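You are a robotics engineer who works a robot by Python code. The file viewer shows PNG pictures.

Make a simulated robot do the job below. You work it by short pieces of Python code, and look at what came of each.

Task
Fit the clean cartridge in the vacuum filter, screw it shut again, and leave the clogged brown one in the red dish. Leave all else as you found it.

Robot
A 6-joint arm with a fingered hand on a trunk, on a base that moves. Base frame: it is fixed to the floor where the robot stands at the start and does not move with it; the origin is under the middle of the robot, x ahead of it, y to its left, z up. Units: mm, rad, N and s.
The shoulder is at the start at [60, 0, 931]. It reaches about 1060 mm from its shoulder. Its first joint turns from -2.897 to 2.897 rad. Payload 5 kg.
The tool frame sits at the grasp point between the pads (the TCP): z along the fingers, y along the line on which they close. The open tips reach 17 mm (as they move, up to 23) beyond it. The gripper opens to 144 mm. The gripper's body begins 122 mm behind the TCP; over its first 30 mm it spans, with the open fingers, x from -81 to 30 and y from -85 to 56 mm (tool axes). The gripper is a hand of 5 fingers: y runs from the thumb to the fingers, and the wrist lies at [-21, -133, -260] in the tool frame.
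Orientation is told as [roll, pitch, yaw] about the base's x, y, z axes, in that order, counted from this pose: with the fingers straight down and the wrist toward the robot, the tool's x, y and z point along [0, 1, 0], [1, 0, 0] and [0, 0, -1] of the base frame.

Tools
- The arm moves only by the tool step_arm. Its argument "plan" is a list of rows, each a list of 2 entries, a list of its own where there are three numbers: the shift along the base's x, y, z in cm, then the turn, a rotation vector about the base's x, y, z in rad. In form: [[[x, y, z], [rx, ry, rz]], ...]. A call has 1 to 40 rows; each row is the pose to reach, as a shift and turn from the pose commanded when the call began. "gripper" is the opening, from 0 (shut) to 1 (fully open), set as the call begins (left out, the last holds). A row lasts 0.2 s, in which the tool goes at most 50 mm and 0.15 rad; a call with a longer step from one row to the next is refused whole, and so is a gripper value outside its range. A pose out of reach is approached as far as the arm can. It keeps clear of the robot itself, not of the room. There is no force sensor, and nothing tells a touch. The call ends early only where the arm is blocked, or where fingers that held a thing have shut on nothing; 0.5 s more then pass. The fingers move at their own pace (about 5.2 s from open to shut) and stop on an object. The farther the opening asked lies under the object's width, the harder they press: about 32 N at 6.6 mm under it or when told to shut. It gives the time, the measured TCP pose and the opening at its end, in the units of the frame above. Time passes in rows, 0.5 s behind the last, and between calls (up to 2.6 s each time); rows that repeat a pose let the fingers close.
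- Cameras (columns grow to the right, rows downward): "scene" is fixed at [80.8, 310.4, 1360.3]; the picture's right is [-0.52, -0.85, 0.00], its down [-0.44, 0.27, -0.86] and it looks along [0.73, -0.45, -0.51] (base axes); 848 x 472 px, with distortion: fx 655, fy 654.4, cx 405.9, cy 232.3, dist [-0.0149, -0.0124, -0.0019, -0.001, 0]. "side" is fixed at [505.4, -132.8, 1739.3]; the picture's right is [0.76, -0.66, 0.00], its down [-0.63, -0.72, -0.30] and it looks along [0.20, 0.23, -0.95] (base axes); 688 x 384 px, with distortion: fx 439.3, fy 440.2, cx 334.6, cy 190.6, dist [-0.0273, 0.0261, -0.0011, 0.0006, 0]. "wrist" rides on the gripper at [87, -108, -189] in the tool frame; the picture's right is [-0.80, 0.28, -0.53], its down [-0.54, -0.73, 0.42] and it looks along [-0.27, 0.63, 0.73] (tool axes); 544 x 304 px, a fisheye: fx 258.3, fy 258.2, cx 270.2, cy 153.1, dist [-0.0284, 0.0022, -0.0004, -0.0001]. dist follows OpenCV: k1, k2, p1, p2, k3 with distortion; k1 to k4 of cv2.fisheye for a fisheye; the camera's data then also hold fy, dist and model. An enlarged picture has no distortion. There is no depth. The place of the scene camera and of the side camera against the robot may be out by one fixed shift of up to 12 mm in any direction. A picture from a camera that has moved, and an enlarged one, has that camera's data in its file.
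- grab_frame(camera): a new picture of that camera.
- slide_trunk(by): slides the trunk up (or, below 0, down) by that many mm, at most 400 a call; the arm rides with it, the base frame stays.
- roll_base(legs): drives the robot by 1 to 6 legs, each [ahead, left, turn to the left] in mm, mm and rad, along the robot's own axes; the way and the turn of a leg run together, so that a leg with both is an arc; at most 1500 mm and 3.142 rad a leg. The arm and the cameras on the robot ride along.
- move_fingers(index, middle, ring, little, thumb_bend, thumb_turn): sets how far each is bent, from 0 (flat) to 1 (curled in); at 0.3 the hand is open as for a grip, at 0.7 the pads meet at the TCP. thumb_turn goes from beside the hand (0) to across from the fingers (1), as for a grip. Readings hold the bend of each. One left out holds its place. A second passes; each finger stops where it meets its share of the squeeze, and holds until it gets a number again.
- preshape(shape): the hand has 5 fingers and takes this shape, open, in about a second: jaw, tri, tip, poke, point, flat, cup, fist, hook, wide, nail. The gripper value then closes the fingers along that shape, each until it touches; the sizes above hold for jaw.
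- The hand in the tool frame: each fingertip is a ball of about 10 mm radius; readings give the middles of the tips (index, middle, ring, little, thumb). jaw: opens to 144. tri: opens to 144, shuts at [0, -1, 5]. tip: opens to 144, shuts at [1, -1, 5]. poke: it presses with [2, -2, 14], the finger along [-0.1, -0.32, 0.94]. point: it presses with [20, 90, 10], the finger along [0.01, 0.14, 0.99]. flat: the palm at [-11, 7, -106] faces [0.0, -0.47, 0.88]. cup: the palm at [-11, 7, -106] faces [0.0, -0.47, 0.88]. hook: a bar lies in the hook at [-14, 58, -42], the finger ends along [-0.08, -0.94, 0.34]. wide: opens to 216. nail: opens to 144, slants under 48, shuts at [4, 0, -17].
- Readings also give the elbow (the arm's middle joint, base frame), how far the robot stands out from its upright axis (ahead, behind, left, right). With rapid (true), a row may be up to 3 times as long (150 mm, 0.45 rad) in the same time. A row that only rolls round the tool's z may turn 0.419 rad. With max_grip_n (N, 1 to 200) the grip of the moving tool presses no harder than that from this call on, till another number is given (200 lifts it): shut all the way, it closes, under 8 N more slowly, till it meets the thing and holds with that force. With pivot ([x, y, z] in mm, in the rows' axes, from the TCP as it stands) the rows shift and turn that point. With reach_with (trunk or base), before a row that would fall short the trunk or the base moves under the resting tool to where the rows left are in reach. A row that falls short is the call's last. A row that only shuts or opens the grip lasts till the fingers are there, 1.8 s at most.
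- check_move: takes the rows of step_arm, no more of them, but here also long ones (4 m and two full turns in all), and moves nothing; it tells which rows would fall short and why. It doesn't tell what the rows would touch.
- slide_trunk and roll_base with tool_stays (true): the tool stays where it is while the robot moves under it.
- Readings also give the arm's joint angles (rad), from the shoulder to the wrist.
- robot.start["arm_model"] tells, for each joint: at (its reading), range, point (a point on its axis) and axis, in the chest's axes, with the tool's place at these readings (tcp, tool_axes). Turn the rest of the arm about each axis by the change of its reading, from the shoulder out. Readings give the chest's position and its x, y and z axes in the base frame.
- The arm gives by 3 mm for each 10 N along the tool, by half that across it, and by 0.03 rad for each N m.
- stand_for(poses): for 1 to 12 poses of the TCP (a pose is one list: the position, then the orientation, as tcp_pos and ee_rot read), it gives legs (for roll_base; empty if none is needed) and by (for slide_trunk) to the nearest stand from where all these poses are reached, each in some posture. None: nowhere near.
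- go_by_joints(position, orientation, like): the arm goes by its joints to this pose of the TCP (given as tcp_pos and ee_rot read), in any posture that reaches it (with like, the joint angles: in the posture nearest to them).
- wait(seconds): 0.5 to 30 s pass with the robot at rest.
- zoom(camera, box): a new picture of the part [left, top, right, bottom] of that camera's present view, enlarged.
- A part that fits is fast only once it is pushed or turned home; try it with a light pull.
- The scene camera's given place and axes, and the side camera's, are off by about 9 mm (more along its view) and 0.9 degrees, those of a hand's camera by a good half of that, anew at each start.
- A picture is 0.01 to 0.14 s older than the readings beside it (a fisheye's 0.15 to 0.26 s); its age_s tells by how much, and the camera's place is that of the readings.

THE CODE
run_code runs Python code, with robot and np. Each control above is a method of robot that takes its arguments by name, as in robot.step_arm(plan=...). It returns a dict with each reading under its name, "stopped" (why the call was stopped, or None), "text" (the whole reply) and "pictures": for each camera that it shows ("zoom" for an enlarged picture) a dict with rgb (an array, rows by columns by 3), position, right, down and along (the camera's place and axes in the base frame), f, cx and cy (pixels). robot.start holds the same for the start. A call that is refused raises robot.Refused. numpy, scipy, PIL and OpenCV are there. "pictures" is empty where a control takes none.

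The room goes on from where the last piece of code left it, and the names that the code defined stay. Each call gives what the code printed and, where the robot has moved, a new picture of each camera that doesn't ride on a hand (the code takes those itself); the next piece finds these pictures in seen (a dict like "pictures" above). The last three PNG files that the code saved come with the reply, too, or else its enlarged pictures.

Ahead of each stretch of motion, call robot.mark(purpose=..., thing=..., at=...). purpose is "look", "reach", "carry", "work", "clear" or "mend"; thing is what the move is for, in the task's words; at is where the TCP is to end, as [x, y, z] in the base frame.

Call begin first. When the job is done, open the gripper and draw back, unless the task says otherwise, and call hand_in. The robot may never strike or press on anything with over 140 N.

Request:
begin()

```text
The code runs in /workdir/runs/start0.
time: 0.0
tcp_pos: [403.1, -212.2, 1082.0]
ee_rot: [0.001, 0.0, -0.001]
gripper_width: 143.9
shape: jaw
bend: [0.3, 0.3, 0.3, 0.3, 0.3, 0.97]
fingertips: [[8.4, 80.7, 5.5], [-16.6, 82.5, 5.8], [-38.4, 83.6, -0.2], [-61.0, 80.2, -26.3], [-0.4, -83.7, 3.6]]
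joint angles: [0.838, -0.375, 0.0, 1.876, 0.084, 1.442, -1.326]
elbow: [-0.1, 67.9, 1273.9]
trunk travel left (down, up): [-340.0, 250.0]
robot x, y, heading: [1.0, -1.3, 0.001]
stands out: [511.0, 319.0, 319.0, 319.0]
chest position: [-0.6, -0.5, 932.7]
chest axes: [[1.0, 0.0, -0.0001], [0.0, 1.0, 0.0], [0.0001, 0.0, 1.0]]
at 0 s; pictures: scene, side
```

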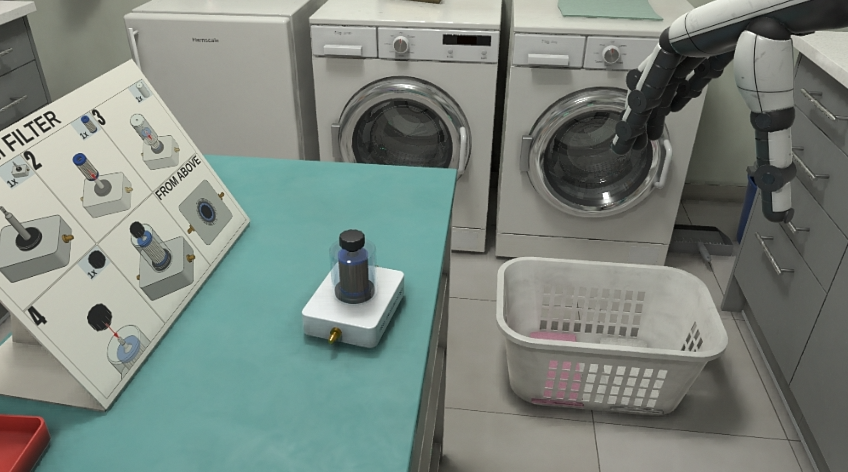

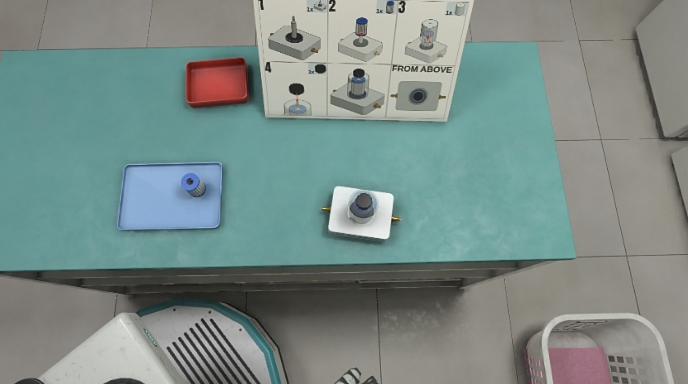

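```python
import numpy as np, cv2, json
from PIL import Image
print({k:v for k,v in robot.start.items() if k not in ('pictures',)})
def save(p,name):
    Image.fromarray(p['rgb']).save(name)
r=robot.zoom(camera='side',box=[245,0,475,130]); save(r['pictures']['zoom'],'a.png'); print(r['text'], r['pictures']['zoom']['rgb'].shape)
r=robot.zoom(camera='scene',box=[0,50,260,420]); save(r['pictures']['zoom'],'b.png')
r=robot.zoom(camera='scene',box=[280,215,430,360]); save(r['pictures']['zoom'],'c.png')
print({k:v for k,v in r['pictures']['zoom'].items() if k!='rgb'})
```

```text
{'stopped': None, 'text': 'time: 0.0\ntcp_pos: [403.1, -212.2, 1082.0]\nee_rot: [0.001, 0.0, -0.001]\ngripper_width: 143.9\nshape: jaw\nbend: [0.3, 0.3, 0.3, 0.3, 0.3, 0.97]\nfingertips: [[8.4, 80.7, 5.5], [-16.6, 82.5, 5.8], [-38.4, 83.6, -0.2], [-61.0, 80.2, -26.3], [-0.4, -83.7, 3.6]]\njoint angles: [0.838, -0.375, 0.0, 1.876, 0.084, 1.442, -1.326]\nelbow: [-0.1, 67.9, 1273.9]\ntrunk travel left (down, up): [-340.0, 250.0]\nrobot x, y, heading: [1.0, -1.3, 0.001]\nstands out: [511.0, 319.0, 319.0, 319.0]\nchest position: [-0.6, -0.5, 932.7]\nchest axes: [[1.0, 0.0, -0.0001], [0.0, 1.0, 0.0], [0.0001, 0.0, 1.0]]', 'time': 0.0, 'tcp_pos': [403.1, -212.2, 1082.0], 'ee_rot': [0.001, 0.0, -0.001], 'gripper_width': 143.9, 'shape': 'jaw', 'bend': [0.3, 0.3, 0.3, 0.3, 0.3, 0.97], 'fingertips': [[8.4, 80.7, 5.5], [-16.6, 82.5, 5.8], [-38.4, 83.6, -0.2], [-61.0, 80.2, -26.3], [-0.4, -83.7, 3.6]], 'joint angles': [0.838, -0.375, 0.0, 1.876, 0.084, 1.442, -1.326], 'elbow': [-0.1, 67.9, 1273.9], 'trunk travel left (down, up)': [-340.0, 250.0], 'robot x, y, heading': [1.0, -1.3, 0.001], 'stands out': [511.0, 319.0, 319.0, 319.0], 'chest position': [-0.6, -0.5, 932.7], 'chest axes': [[1.0, 0.0, -0.0001], [0.0, 1.0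, 0.0], [0.0001, 0.0, 1.0]], 'arm_model': {'at': [0.83811, -0.37437, 0.0, 1.8764, 0.08308, 1.44182, -1.3261], 'range': [[-2.86234, 2.86234], [-1.46608, 2.05949], [0.0, 0.0], [0.03491, 2.56563], [-2.86234, 2.86234], [-2.86234, 2.86234], [-3.00197, 3.00197]], 'point': [[59.9, 0.0, -171.4], [59.9, 0.0, 0.2], [33.9, 28.8, 99.0], [-2.3, 69.1, 343.8], [83.5, -26.3, 391.9], [269.7, -233.2, 411.0], [311.8, -233.2, 355.1]], 'axis': [[0.0001, 0.0, -1.0], [0.7434, 0.6688, 0.0001], [0.0, 0.0, 0.0], [0.7434, 0.6688, 0.0001], [0.6672, -0.7417, 0.0688], [0.9719, 0.2099, 0.1062], [0.6019, 0.0001, -0.7986]], 'slides': [False, False, False, False, False, False, False], 'tcp': [403.0, -211.9, 150.8], 'tool_axes': [[-0.0001, 1.0, 0.0], [1.0, 0.0001, 0.0001], [0.0001, 0.0, -1.0]]}}
2.93 times; it has an f, cx and cy of its own (382, 688, 3)
{'position': array([  80.8,  310.4, 1360.3]), 'right': array([-0.521 , -0.8535,  0.    ]), 'down': array([-0.4359,  0.2661, -0.8598]), 'along': array([ 0.7338, -0.448 , -0.5107]), 'f': 2140.5, 'cx': 590.3, 'cy': 56.5, 'age_s': 0.12}
at 0 s; pictures: a.png, b.png, c.png
```

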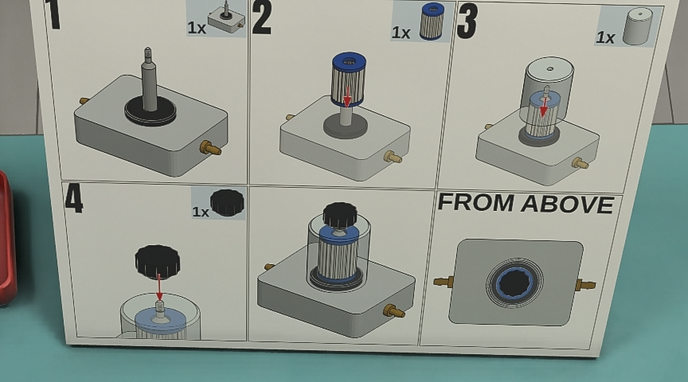

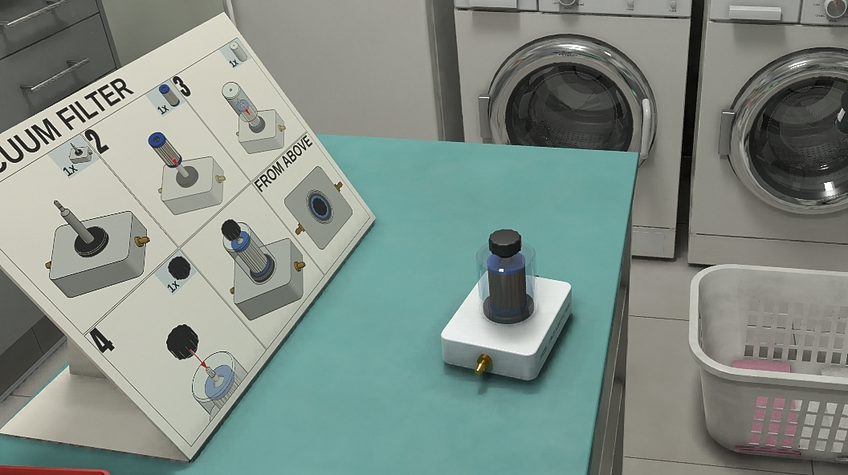

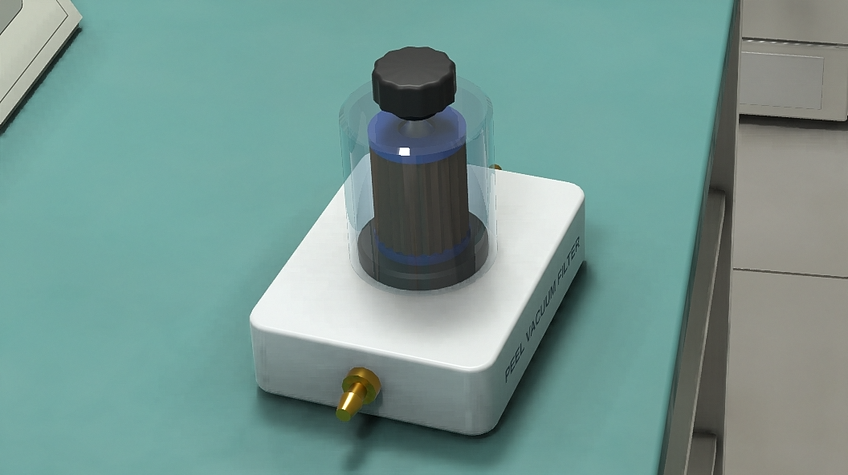

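```python
Z={}
def zoom(cam,box,name):
    r=robot.zoom(camera=cam,box=box); p=r['pictures']['zoom']; save(p,name+'.png'); Z[name]=p
    print(name,{k:v for k,v in p.items() if k!='rgb'}); return p
zoom('side',[305,175,420,245],'s_f')
zoom('side',[135,155,250,219],'s_c')
zoom('scene',[285,225,425,303],'c_f')
print({k:v for k,v in robot.start['pictures']['side'].items() if k!='rgb'})
```

```text
s_f {'position': array([ 505.4, -132.8, 1739.3]), 'right': array([ 0.7553, -0.6554,  0.    ]), 'down': array([-0.6256, -0.7209, -0.2982]), 'along': array([ 0.1955,  0.2252, -0.9545]), 'f': 2399.6, 'cx': 191.3, 'cy': 85.1, 'age_s': 0.063}
s_c {'position': array([ 505.4, -132.8, 1739.3]), 'right': array([ 0.7553, -0.6554,  0.    ]), 'down': array([-0.6256, -0.7209, -0.2982]), 'along': array([ 0.1955,  0.2252, -0.9545]), 'f': 2606.4, 'cx': 1190.8, 'cy': 211.7, 'age_s': 0.063}
c_f {'position': array([  80.8,  310.4, 1360.3]), 'right': array([-0.521 , -0.8535,  0.    ]), 'down': array([-0.4359,  0.2661, -0.8598]), 'along': array([ 0.7338, -0.448 , -0.5107]), 'f': 3964.6, 'cx': 732.2, 'cy': 45.4, 'age_s': 0.12}
{'position': array([ 505.4, -132.8, 1739.3]), 'right': array([ 0.7553, -0.6554,  0.    ]), 'down': array([-0.6256, -0.7209, -0.2982]), 'along': array([ 0.1955,  0.2252, -0.9545]), 'f': 439.3, 'cx': 334.6, 'cy': 190.6, 'fy': 440.2, 'dist': array([-0.0273,  0.0261, -0.0011,  0.0006,  0.    ]), 'model': 'radial', 'age_s': 0.063}
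at 0 s; pictures: s_f.png, s_c.png, c_f.png
```

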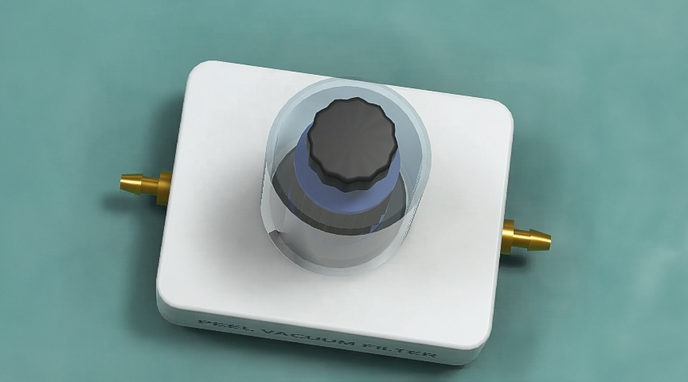

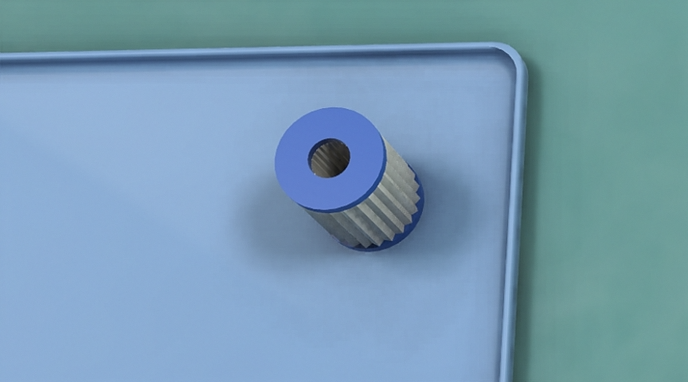

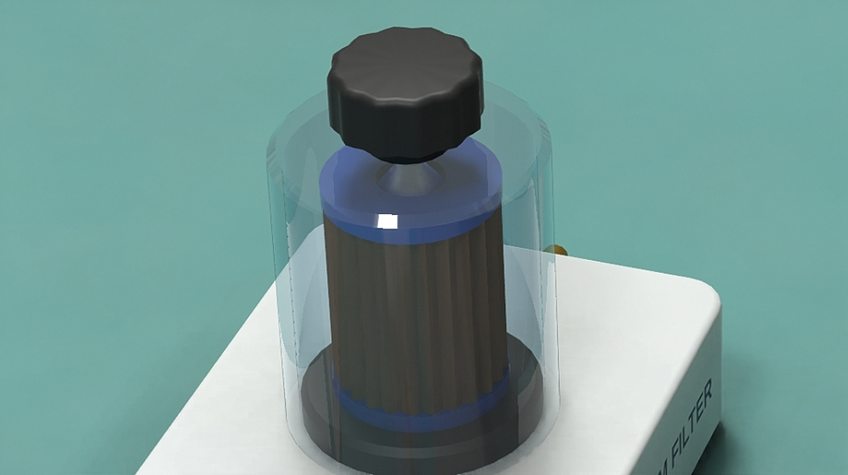

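```python
def ray(p,u,v):
    if 'dist' in p and p.get('model')=='radial':
        K=np.array([[p['f'],0,p['cx']],[0,p['fy'],p['cy']],[0,0,1]])
        x,y=cv2.undistortPoints(np.array([[[u,v]]],float),K,np.array(p['dist']))[0,0]
    elif 'dist' in p:
        K=np.array([[p['f'],0,p['cx']],[0,p['fy'],p['cy']],[0,0,1]])
        x,y=cv2.fisheye.undistortPoints(np.array([[[u,v]]],float),K,np.array(p['dist']))[0,0]
    else:
        x=(u-p['cx'])/p['f']; y=(v-p['cy'])/p['f']
    d=x*p['right']+y*p['down']+p['along']; return np.array(p['position'],float),d/np.linalg.norm(d)
def tri(*obs):
    A=np.zeros((3,3));b=np.zeros(3);R=[ray(*o) for o in obs]
    for o,d in R:
        M=np.eye(3)-np.outer(d,d);A+=M;b+=M@o
    X=np.linalg.solve(A,b)
    return X.round(1),[round(float(np.linalg.norm(np.cross(X-o,d))),1) for o,d in R]
def onz(p,u,v,z):
    o,d=ray(p,u,v); return (o+d*(z-o[2])/d[2]).round(1)
def proj(p,X):
    d=np.array(X,float)-p['position']; x,y,z=d@p['right'],d@p['down'],d@p['along']
    if 'dist' in p:
        K=np.array([[p['f'],0,p['cx']],[0,p['fy'],p['cy']],[0,0,1]])
        if p.get('model')=='radial':
            return cv2.projectPoints(np.array([[x,y,z]]),np.zeros(3),np.zeros(3),K,np.array(p['dist']))[0].ravel()
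        return cv2.fisheye.projectPoints(np.array([[[x,y,z]]]),np.zeros(3),np.zeros(3),K,np.array(p['dist']))[0].ravel()
    return np.array([p['cx']+p['f']*x/z,p['cy']+p['f']*y/z])
print('knob top',tri((Z['s_f'],352.5,138),(Z['c_f'],405,63)))
zc=zoom('scene',[280,215,430,360],'c_b')
print('brass L tip',tri((Z['s_f'],121,183),(zc,343,416)))
S=robot.start['pictures']['side'];C=robot.start['pictures']['scene']
print('table corner',tri((S,575,258),(C,457,169)))
print('sheet corner R',tri((S,446,122),(C,249,222)))
print('sheet corner L',tri((S,265,118),(C,105,410)))
zoom('side',[160,45,275,115],'s_d')
zoom('side',[290,330,420,384],'s_h')
```

```text
knob top (array([699.1,   6.3, 947.4]), [3.5, 3.5])
c_b {'position': array([  80.8,  310.4, 1360.3]), 'right': array([-0.521 , -0.8535,  0.    ]), 'down': array([-0.4359,  0.2661, -0.8598]), 'along': array([ 0.7338, -0.448 , -0.5107]), 'f': 2140.5, 'cx': 590.3, 'cy': 56.5, 'age_s': 0.12}
brass L tip (array([644.1,  68.8, 845.7]), [3.4, 3.4])
table corner (array([ 971.9, -350.9,  839.5]), [5.3, 5.3])
sheet corner R (array([994. ,  43.5, 831.7]), [5.9, 5.9])
sheet corner L (array([686.9, 321.2, 828.9]), [3.2, 3.2])
s_d {'position': array([ 505.4, -132.8, 1739.3]), 'right': array([ 0.7553, -0.6554,  0.    ]), 'down': array([-0.6256, -0.7209, -0.2982]), 'along': array([ 0.1955,  0.2252, -0.9545]), 'f': 2385.5, 'cx': 982.8, 'cy': 792.3, 'age_s': 0.063}
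s_h {'position': array([ 505.4, -132.8, 1739.3]), 'right': array([ 0.7553, -0.6554,  0.    ]), 'down': array([-0.6256, -0.7209, -0.2982]), 'along': array([ 0.1955,  0.2252, -0.9545]), 'f': 2311.9, 'cx': 236.2, 'cy': -666.3, 'age_s': 0.063}
at 0 s; pictures: c_b.png, s_d.png, s_h.png
```

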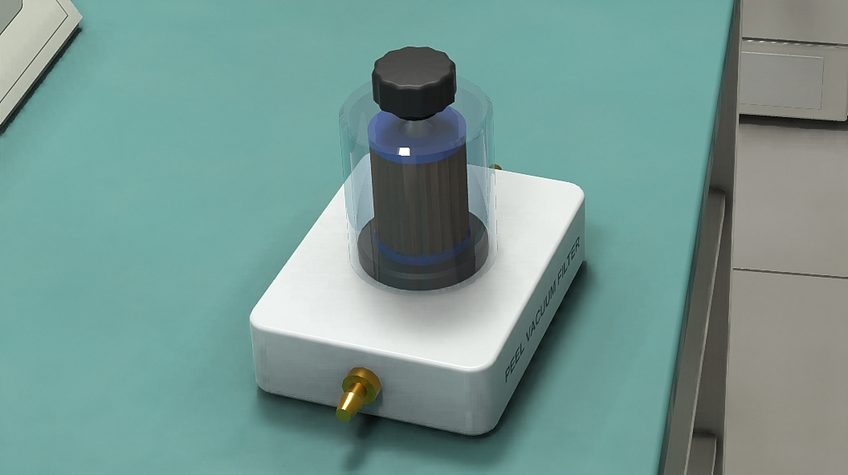

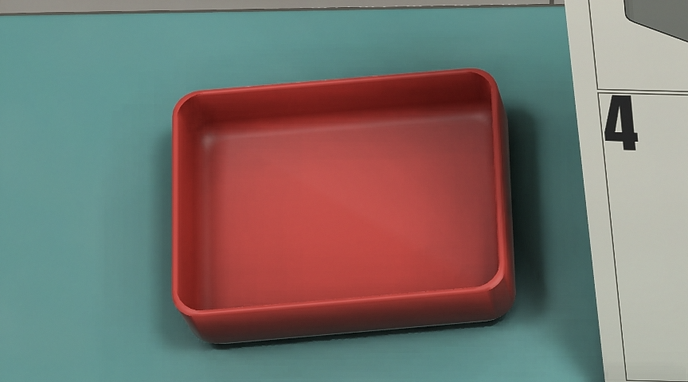

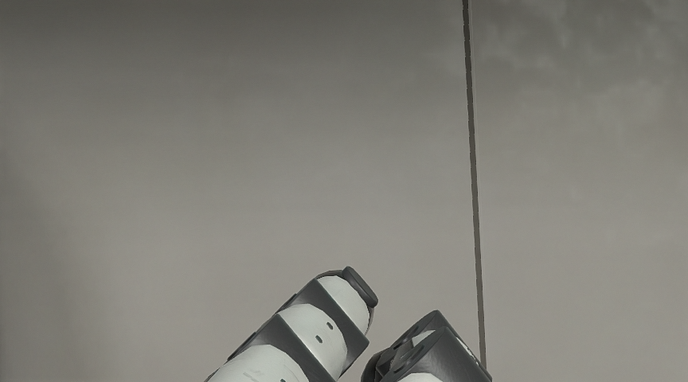

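```python
r=robot.grab_frame(camera='wrist');W0=r['pictures']['wrist'];save(W0,'w.png');print({k:v for k,v in W0.items() if k!='rgb'})
zoom('scene',[580,0,848,240],'c_h')
```

```text
{'position': array([ 295.9, -122.7, 1268.8]), 'right': array([ 0.2838, -0.7965,  0.534 ]), 'down': array([-0.7267, -0.542 , -0.4222]), 'along': array([ 0.6256, -0.2681, -0.7326]), 'f': 258.3, 'cx': 270.2, 'cy': 153.1, 'fy': 258.2, 'dist': array([-0.0284,  0.0022, -0.0004, -0.0001]), 'model': 'fisheye', 'age_s': 0.188}
c_h {'position': array([  80.8,  310.4, 1360.3]), 'right': array([-0.521 , -0.8535,  0.    ]), 'down': array([-0.4359,  0.2661, -0.8598]), 'along': array([ 0.7338, -0.448 , -0.5107]), 'f': 1280.2, 'cx': -33.1, 'cy': 458.9, 'age_s': 0.12}
at 0 s; pictures: w.png, c_h.png
```

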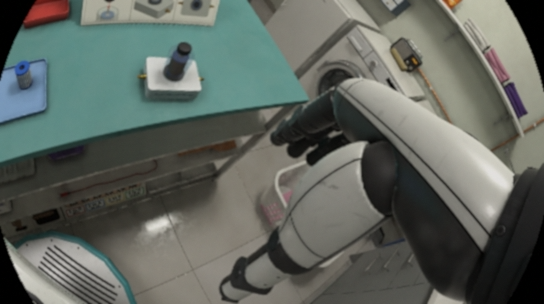

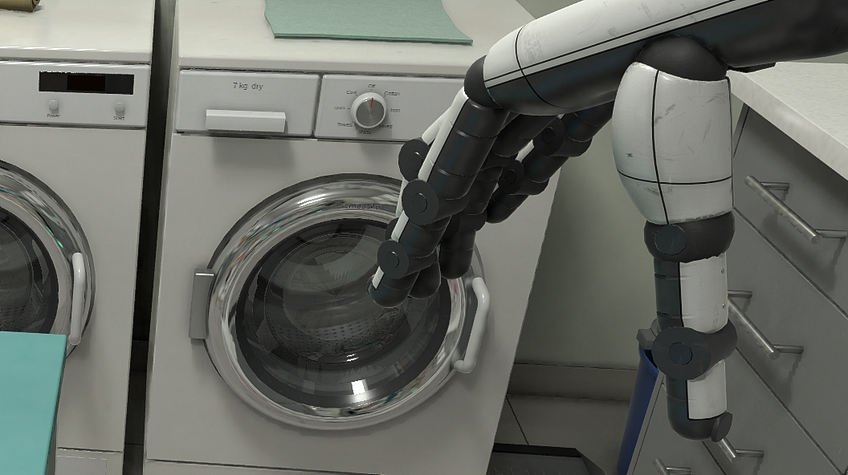

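```python
zoom('wrist',[125,38,225,104],'w0_f')
zoom('wrist',[0,50,70,100],'w0_c')
zoom('wrist',[0,0,320,170],'w0_a')
zt=829
print('cart bottom',onz(Z['s_c'],373,200,zt+2),'top',onz(Z['s_c'],329,158,zt+52))
print('dish',[onz(Z['s_d'],u,v,zt+25) for u,v in [(175,92),(497,67),(504,292),(173,318)]])
print('tray',[onz(S,u,v,zt+8) for u,v in [(123,164),(223,162),(220,228),(117,230)]])
print('table',[onz(S,u,v,zt) for u,v in [(0,271),(575,258),(538,42),(0,51)]])
t=np.array(robot.start['tcp_pos'])
d=(np.array([699,6,947])-t)/10
for sg in (1,-1):
    plan=[[list(d),[0,0,0]]]+[[list(d),[0,0,sg*0.2*i]] for i in range(1,16)]
    print(robot.check_move(plan=plan)['text'])
```

```text
w0_f {'position': array([ 295.9, -122.7, 1268.8]), 'right': array([ 0.2838, -0.7965,  0.534 ]), 'down': array([-0.7267, -0.542 , -0.4222]), 'along': array([ 0.6256, -0.2681, -0.7326]), 'f': 1048.3, 'cx': 732.1, 'cy': 664.1, 'age_s': 0.188}
w0_c {'position': array([ 295.9, -122.7, 1268.8]), 'right': array([ 0.2838, -0.7965,  0.534 ]), 'down': array([-0.7267, -0.542 , -0.4222]), 'along': array([ 0.6256, -0.2681, -0.7326]), 'f': 290.6, 'cx': 623.1, 'cy': 623.1, 'age_s': 0.188}
w0_a {'position': array([ 295.9, -122.7, 1268.8]), 'right': array([ 0.2838, -0.7965,  0.534 ]), 'down': array([-0.7267, -0.542 , -0.4222]), 'along': array([ 0.6256, -0.2681, -0.7326]), 'f': 229.5, 'cx': 492.1, 'cy': 492.1, 'age_s': 0.188}
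cart bottom [468.5 280.8 831. ] top [468.  280.6 881. ]
dish [array([631.4, 539.9, 854. ]), array([743.1, 459.4, 854. ]), array([679.2, 371.3, 854. ]), array([568.2, 451.7, 854. ])]
tray [array([377.7, 432.1, 837. ]), array([547.8, 290.7, 837. ]), array([454.4, 175.8, 837. ]), array([287. , 314.8, 837. ])]
table [array([ 54.2, 404.1, 829. ]), array([ 973.5, -357.3,  829. ]), array([1314.7,   42.8,  829. ]), array([309.8, 881.4, 829. ])]
would fall short: row 11, 12, 13, 14, 15, 16 (row 11: joint 6 at its end (1 is at the shoulder); short by 1.0 mm and 0.087 rad; no clear posture reaches the last pose from here; it does with the base 100.0 mm ahead and 0.0 to the left and the trunk moved by 150.0; it does with the tool turned by [-0.07, -0.524, 0.0] rad about the base axes; with reach_with the robot looks for a place from which the rows are in reach)
fingertips at the last pose, as now bent (base frame): [[618.0, 9.0, 942.0], [620.0, 34.0, 941.0], [622.0, 57.0, 947.0], [628.0, 78.0, 973.0], [781.0, -5.0, 944.0]]
would fall short: row 12, 13, 14, 15, 16 (row 12: joint 5 at its end (1 is at the shoulder); short by 2.0 mm and 0.087 rad; no clear posture reaches the last pose from here; it does with the base 100.0 mm ahead and 0.0 to the left and the trunk moved by 150.0; it does with the tool turned by [0.07, -0.524, 0.0] rad about the base axes; with reach_with the robot looks for a place from which the rows are in reach)
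fingertips at the last pose, as now bent (base frame): [[620.0, -14.0, 942.0], [616.0, 11.0, 941.0], [611.0, 33.0, 947.0], [611.0, 55.0, 973.0], [781.0, 18.0, 944.0]]
at 0 s; pictures: scene, side, w0_f.png, w0_c.png, w0_a.png
```

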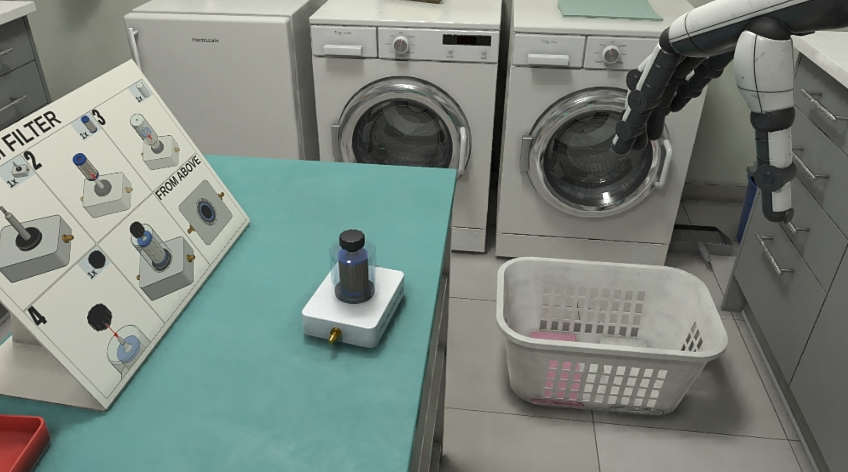

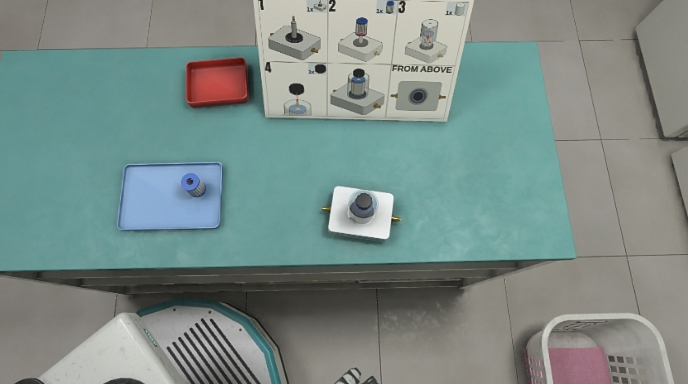

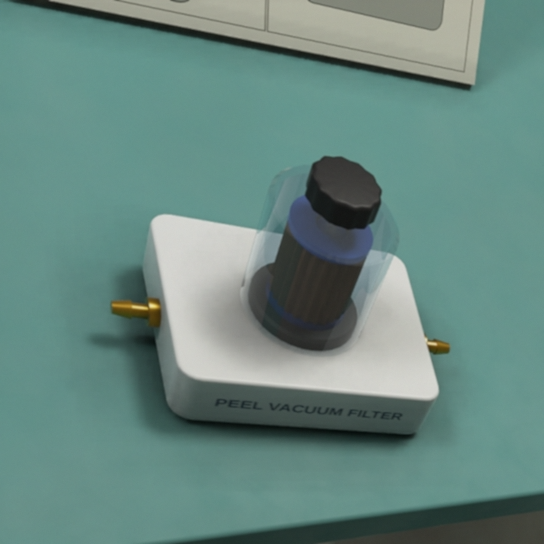

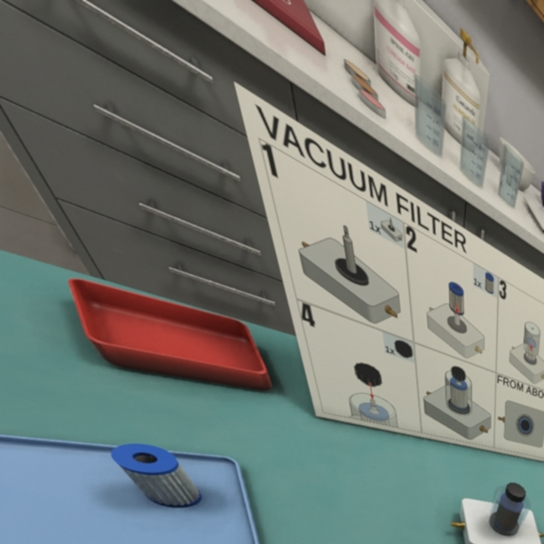

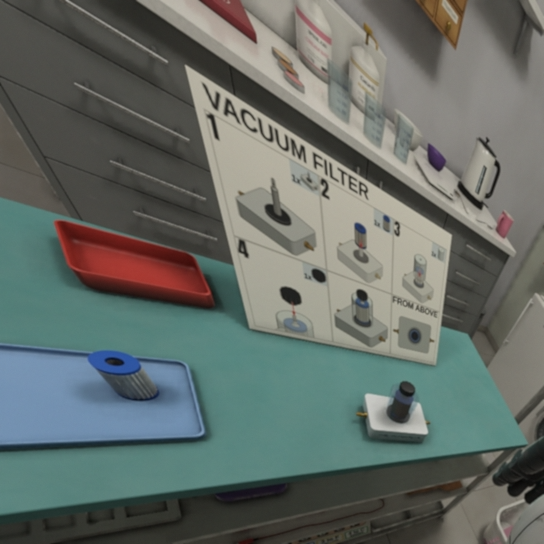

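```python
from scipy.spatial.transform import Rotation as Rot
from scipy.optimize import least_squares
np.set_printoptions(suppress=True,precision=3,linewidth=160)
AM=robot.start['arm_model']; R0=np.array([[0,1,0],[1,0,0],[0,0,-1.]]).T
def Rof(rpy): return Rot.from_euler('xyz',rpy).as_matrix()@R0
def fk(q):
    R=np.eye(3);t=np.zeros(3);pts=[]
    for i in range(7):
        p=np.array(AM['point'][i]);a=np.array(AM['axis'][i]);pts.append(R@p+t)
        Ri=Rot.from_rotvec(a*(q[i]-AM['at'][i])).as_matrix()
        t=t+R@(p-Ri@p);R=R@Ri
    return R@np.array(AM['tcp'])+t,R@np.array(AM['tool_axes']).T,np.array(pts)
chest=np.array(robot.start['chest position'])
def ik(P,R,q0,ch=chest):
    def f(x):
        q=np.insert(x,2,0);p,r,_=fk(q)
        return np.r_[p+ch-P,300*Rot.from_matrix(r@R.T).as_rotvec()]
    s=least_squares(f,np.delete(q0,2));return np.insert(s.x,2,0),np.linalg.norm(s.fun)
for sg in (1,-1):
    q=np.array(AM['at'])
    for a in np.linspace(0,1,10): q,e=ik(t+(np.array([699,6,947])-t)*a,Rof([0,0,0]),q)
    for y in np.arange(0,2.1,0.2):
        q,e=ik(np.array([699,6,947]),Rof([0,0,sg*y]),q); print(round(sg*y,1),q,round(e,1),(fk(q)[2][3]+chest).round())
print('knob top',tri((Z['s_f'],352.5,138),(Z['c_f'],405,63),(Z['w0_f'],347,181)))
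print('brass L',tri((Z['s_f'],121,183),(zc,343,416),(Z['w0_f'],112,307)))
print('brass R',tri((Z['s_f'],551,242),(Z['w0_f'],449,348)))
print('cart top',tri((Z['s_c'],329,158),(Z['w0_c'],145,457.5)))
print('sheet TL',tri((Z['w0_a'],186,66),(C,0,0)) )
print('sheet TR',tri((Z['w0_a'],452,234),(C,133,60)) )
```

```text
0.0 [ 0.029  0.175  0.     1.655 -0.173  0.775 -0.247] 0.0 [ 159.   -3. 1275.]
0.2 [ 0.079  0.198  0.     1.626  0.043  0.823 -0.638] 0.0 [ 167.   -9. 1272.]
0.4 [ 0.123  0.238  0.     1.574  0.186  0.932 -0.99 ] 0.0 [ 180.  -15. 1267.]
0.6 [ 0.158  0.294  0.     1.501  0.254  1.08  -1.29 ] 0.0 [ 197.  -23. 1260.]
0.8 [ 0.183  0.362  0.     1.408  0.263  1.252 -1.549] 0.0 [ 218.  -30. 1250.]
1.0 [ 0.197  0.44   0.     1.297  0.227  1.44  -1.782] 0.0 [ 242.  -37. 1236.]
1.2 [ 0.202  0.528  0.     1.166  0.158  1.64  -2.003] 0.0 [ 267.  -43. 1219.]
1.4 [ 0.199  0.625  0.     1.015  0.057  1.856 -2.224] 0.0 [ 293.  -48. 1197.]
1.6 [ 0.187  0.735  0.     0.838 -0.082  2.099 -2.463] 0.0 [ 321.  -50. 1169.]
1.8 [ 0.17   0.871  0.     0.609 -0.293  2.406 -2.755] 0.0 [ 351.  -50. 1131.]
2.0 [ 0.148  1.059  0.     0.274 -0.947  3.142 -3.477] 4.0 [ 383.  -49. 1072.]
-0.0 [ 0.029  0.175  0.     1.655 -0.173  0.775 -0.247] 0.0 [ 159.   -3. 1275.]
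-0.2 [-0.024  0.17   0.     1.661 -0.421  0.8    0.136] 0.0 [ 158.    2. 1275.]
-0.4 [-0.076  0.184  0.     1.643 -0.644  0.894  0.458] 0.0 [ 162.    7. 1274.]
-0.6 [-0.124  0.217  0.     1.602 -0.818  1.034  0.7  ] 0.0 [ 173.   14. 1270.]
-0.8 [-0.163  0.265  0.     1.539 -0.947  1.204  0.875] 0.0 [ 188.   21. 1264.]
-1.0 [-0.193  0.327  0.     1.456 -1.046  1.389  1.   ] 0.0 [ 207.   28. 1255.]
-1.2 [-0.212  0.401  0.     1.353 -1.128  1.586  1.086] 0.0 [ 229.   36. 1243.]
-1.4 [-0.222  0.484  0.     1.232 -1.207  1.793  1.14 ] 0.0 [ 254.   43. 1228.]
-1.6 [-0.222  0.577  0.     1.091 -1.293  2.014  1.161] 0.0 [ 280.   49. 1208.]
-1.8 [-0.214  0.68   0.     0.928 -1.409  2.263  1.138] 0.0 [ 306.   53. 1183.]
-2.0 [-0.2    0.8    0.     0.729 -1.608  2.585  1.022] 0.0 [ 335.   55. 1151.]
knob top (array([698.9,   5.5, 937.4]), [0.6, 10.6, 10.8])
brass L (array([643.5,  67.5, 837.1]), [0.3, 9.1, 9.1])
brass R (array([759. , -56.7, 816.9]), [0.5, 0.5])
cart top (array([468.9, 292.7, 850.6]), [3.2, 3.2])
sheet TL (array([ 660.7,  290.5, 1191.9]), [71.8, 71.8])
sheet TR (array([1104.4,  154.9, 1076.3]), [10.9, 10.9])
at 0 s; pictures: none, as the robot has not moved
```

```python
cmdP=np.array([403.0,-212.0,1082.0]); cmdR=Rot.identity()
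LOG=[]
def show(r):
    print('t',r['time'],'tcp',r['tcp_pos'],'rot',r['ee_rot'],'w',r['gripper_width'],'stopped',r['stopped'])
    print('   tips',r['fingertips'],'bend',r['bend'],'| cmd',cmdP.round(1),cmdR.as_euler('xyz').round(3))
def send(poses,quiet=False,**kw):
    """poses: absolute (position, Rotation from the straight-down pose)"""
    global cmdP,cmdR,last
    plan=[[list(map(float,(np.array(p)-cmdP)/10)),list(map(float,(R*cmdR.inv()).as_rotvec()))] for p,R in poses]
    r=robot.step_arm(plan=plan,**kw)
    cmdP=np.array(poses[-1][0],float);cmdR=poses[-1][1];last=r
    LOG.append(({k:v for k,v in r.items() if k!='pictures'},cmdP.copy(),cmdR.as_euler('xyz')))
    if not quiet: show(r)
    if r['stopped']: print(r['text'])
    return r
def Y(y): return Rot.from_euler('z',y)
def ease(n,a=0.3):
    s=(np.arange(n)+0.5)/n; v=np.minimum(1,np.minimum(s,1-s)/a); return np.cumsum(v)/v.sum()
def line(P,R=None,v=40,w=0.14,P0=None,R0_=None,nmin=1):
    P0=cmdP if P0 is None else np.array(P0,float); Ra=cmdR if R0_ is None else R0_
    R=Ra if R is None else R; P=np.array(P,float); rv=(R*Ra.inv()).as_rotvec()
    for n in range(nmin,41):
        s=ease(n); m=np.diff(np.r_[0,s]).max()
        if m*np.linalg.norm(P-P0)<=v and m*np.linalg.norm(rv)<=w: break
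    return [(P0+(P-P0)*a,Rot.from_rotvec(rv*a)*Ra) for a in s]
ST={}
def snap(name):
    ST[name]={k:v for k,v in last.items() if k!='pictures'}
    ST[name]['cmd']=(cmdP.copy(),cmdR)
    for c in ('wrist','scene','side'):
        Z[name+'_'+c]=robot.grab_frame(camera=c)['pictures'][c]
    save(Z[name+'_wrist'],name+'_wrist.png')
def zat(cam,X,half,name):
    p=robot.grab_frame(camera=cam)['pictures'][cam];u,v=proj(p,X);h,w=p['rgb'].shape[:2]
    hy=half if cam=='wrist' else half*h/w
    box=[int(max(0,u-half)),int(max(0,v-hy)),int(min(w,u+half)),int(min(h,v+hy))]
    r=robot.zoom(camera=cam,box=box); p=r['pictures']['zoom']; save(p,name+'.png'); Z[name]=p; return p
ST['p0']={k:v for k,v in robot.start.items() if k!='pictures'};ST['p0']['cmd']=(cmdP.copy(),cmdR)
robot.mark(purpose='reach',thing='knob of the vacuum filter',at=[699,6,940])
last=robot.preshape(shape='tri');show(last)
r=send(line([590,-75,1050],Y(-0.8),v=45),gripper=0.42)
snap('p1')
zat('wrist',[699,6,880],70,'w1_f');zat('scene',[620,-50,1000],200,'c1')
```

```text
t 0.9 tcp [403.0, -212.3, 1082.2] rot [0.001, 0.0, -0.002] w 143.3 stopped None
   tips [[11.7, 80.4, 5.5], [-11.9, 81.2, 5.8], [-36.4, -9.7, -76.1], [-51.6, -12.8, -80.6], [-0.4, -83.7, 3.6]] bend [0.3, 0.3, 0.94, 0.93, 0.31, 0.97] | cmd [ 403. -212. 1082.] [0. 0. 0.]
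t 3.2 tcp [589.3, -74.6, 1048.2] rot [-0.001, 0.005, -0.798] w 60.8 stopped None
   tips [[11.9, 40.2, 4.8], [-12.3, 40.1, 4.9], [-35.6, -10.2, -79.4], [-52.3, -11.6, -87.8], [-0.1, -40.8, 4.0]] bend [0.54, 0.53, 0.95, 0.96, 0.52, 1.0] | cmd [ 590.  -75. 1050.] [ 0.   0.  -0.8]
at 3 s; pictures: scene, side, p1_wrist.png, w1_f.png, c1.png
```

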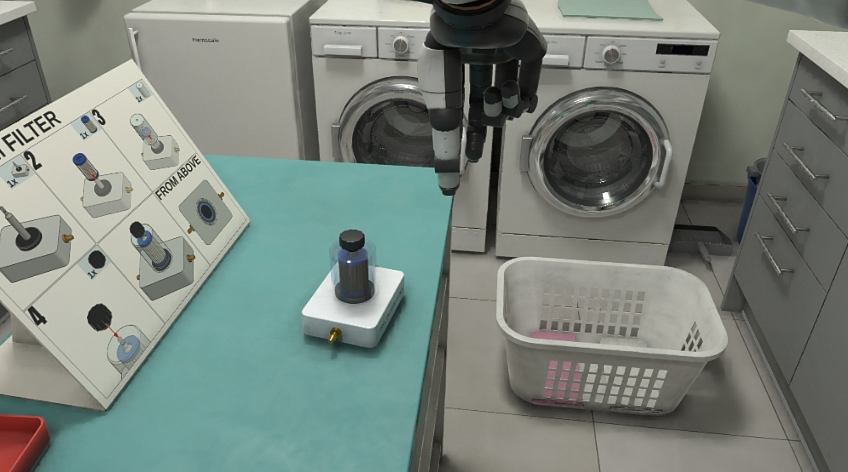

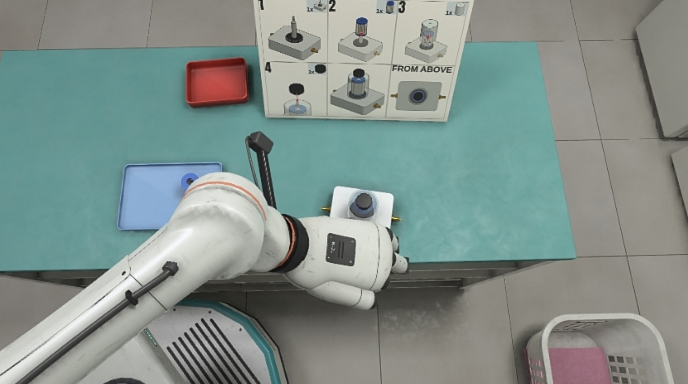

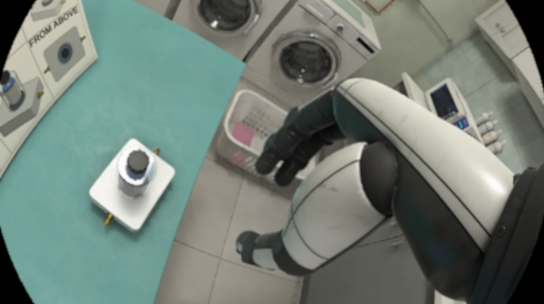

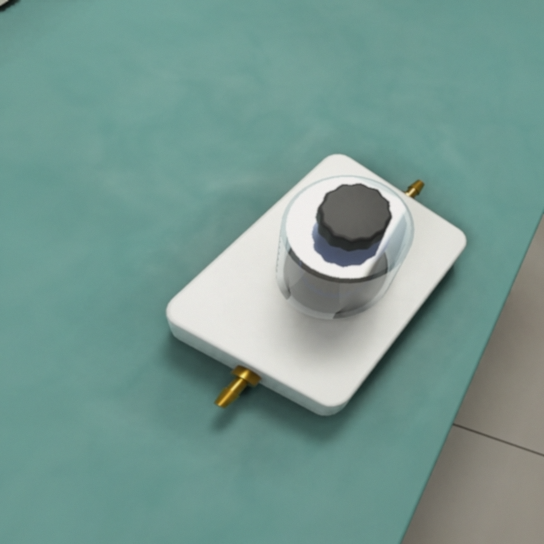

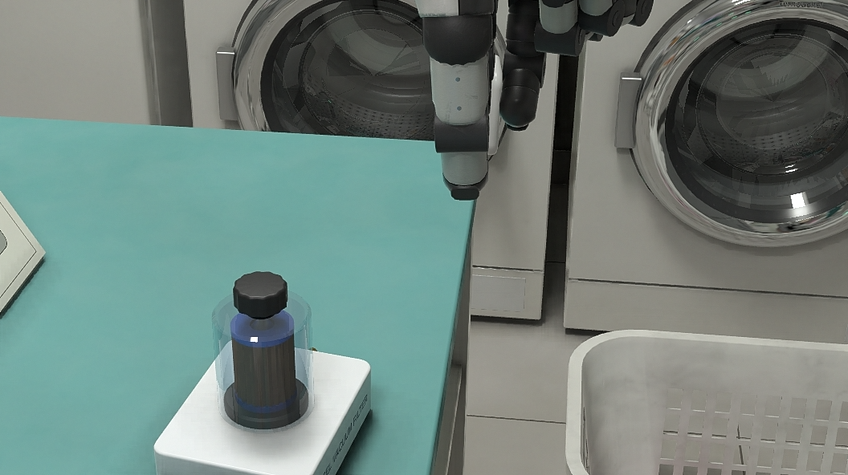

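```python
def tipsW(r):
    return np.array(r['tcp_pos'])+np.array(r['fingertips'])@Rof(r['ee_rot']).T
def mosaic(names,out,cols=2):
    ims=[Z[n]['rgb'] if isinstance(n,str) else n for n in names];h=max(i.shape[0] for i in ims);w=max(i.shape[1] for i in ims)
    M=np.zeros((h*((len(ims)+cols-1)//cols),w*cols,3),np.uint8)
    for k,i in enumerate(ims): M[(k//cols)*h:(k//cols)*h+i.shape[0],(k%cols)*w:(k%cols)*w+i.shape[1]]=i
    Image.fromarray(M).save(out)
T=tipsW(last)
zat('wrist',last['tcp_pos'],70,'w1_t');zat('scene',last['tcp_pos'],72,'c1_t');zoom('wrist',[60,10,270,130],'w1_a')
for n in ('w1_t','c1_t'): print(n,[proj(Z[n],T[i]).round(1) for i in (0,1,4)],Z[n]['f'])
T0=tipsW(robot.start); print('c_h',[proj(Z['c_h'],T0[i]).round(1) for i in range(5)])
print('knob top',tri((Z['w1_f'],354,211),(Z['w0_f'],347,181)))
print('brass L',tri((Z['w1_f'],219,404),(Z['w0_f'],112,307)))
print('brass R',tri((Z['w1_f'],421,182),(Z['w0_f'],449,348)))
```

```text
w1_a {'position': array([ 577.5,   64.4, 1236.6]), 'right': array([-0.369, -0.759,  0.536]), 'down': array([-0.897,  0.141, -0.418]), 'along': array([ 0.242, -0.636, -0.733]), 'f': 411.5, 'cx': 544.0, 'cy': 475.5, 'age_s': 0.185}
w1_t [array([270.8, 116. ]), array([336.2, 159.9]), array([214.6, 408.4])] 891.7
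c1_t [array([397.6, 168.1]), array([522.1, 182. ]), array([383.2, 360.7])] 3854.3
c_h [array([403.7, 328.2]), array([433.8, 317.2]), array([462.2, 297.6]), array([505.7, 246. ]), array([711.9, 457.1])]
knob top (array([703.7,   5.9, 921. ]), [2.2, 2.2])
brass L (array([649.6,  68.8, 817.3]), [2.6, 2.6])
brass R (array([759.3, -57.8, 818.7]), [2.2, 2.2])
at 3 s; pictures: w1_t.png, c1_t.png, w1_a.png
```

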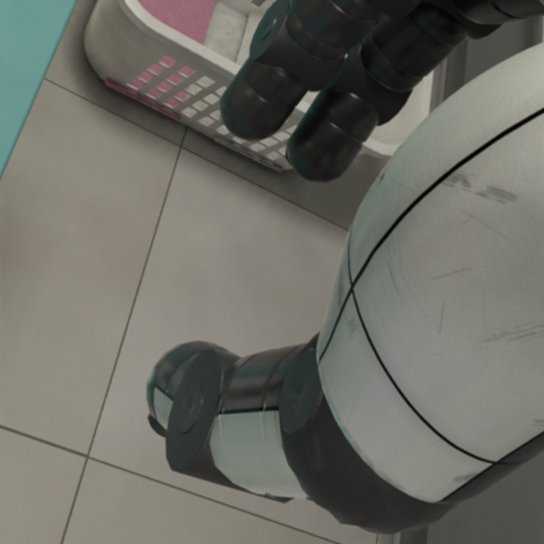

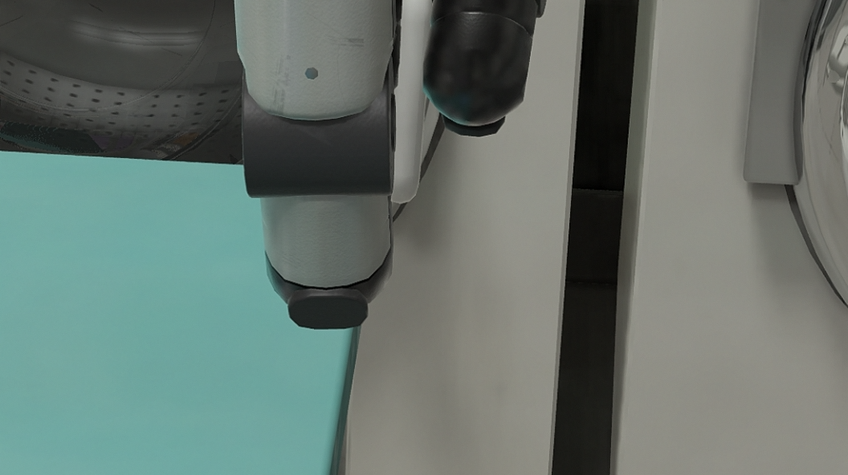

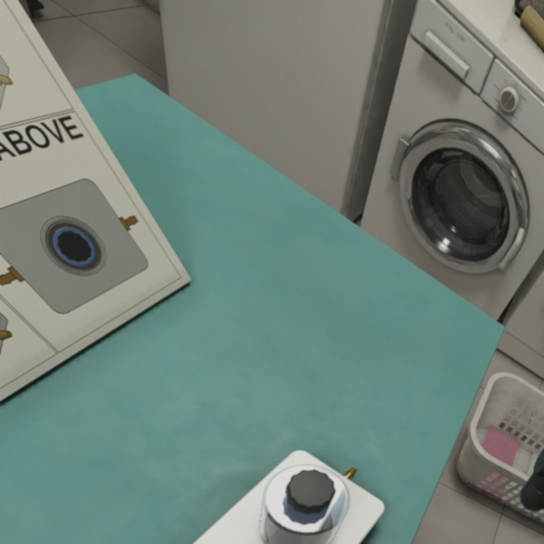

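```python
zoom('side',[400,20,600,140],'s_a');zoom('side',[520,225,635,289],'s_b')
zoom('scene',[130,160,272,239],'c_a');zoom('scene',[360,20,500,190],'c_c')
mosaic(['s_a','s_b'],'m1.png',1);mosaic(['c_a','c_c'],'m2.png',1)
```

```text
s_a {'position': array([ 505.4, -132.8, 1739.3]), 'right': array([ 0.755, -0.655,  0.   ]), 'down': array([-0.626, -0.721, -0.298]), 'along': array([ 0.196,  0.225, -0.955]), 'f': 1394.2, 'cx': -183.3, 'cy': 542.6, 'age_s': 0.06}
s_b {'position': array([ 505.4, -132.8, 1739.3]), 'right': array([ 0.755, -0.655,  0.   ]), 'down': array([-0.626, -0.721, -0.298]), 'along': array([ 0.196,  0.225, -0.955]), 'f': 2599.0, 'cx': -1101.1, 'cy': -204.3, 'age_s': 0.06}
c_a {'position': array([  80.8,  310.4, 1360.3]), 'right': array([-0.521, -0.854,  0.   ]), 'down': array([-0.436,  0.266, -0.86 ]), 'along': array([ 0.734, -0.448, -0.511]), 'f': 3895.8, 'cx': 1644.1, 'cy': 432.1, 'age_s': 0.117}
c_c {'position': array([  80.8,  310.4, 1360.3]), 'right': array([-0.521, -0.854,  0.   ]), 'down': array([-0.436,  0.266, -0.86 ]), 'along': array([ 0.734, -0.448, -0.511]), 'f': 1829.1, 'cx': 356.3, 'cy': 593.6, 'age_s': 0.117}
at 3 s; pictures: c_c.png, m1.png, m2.png
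```

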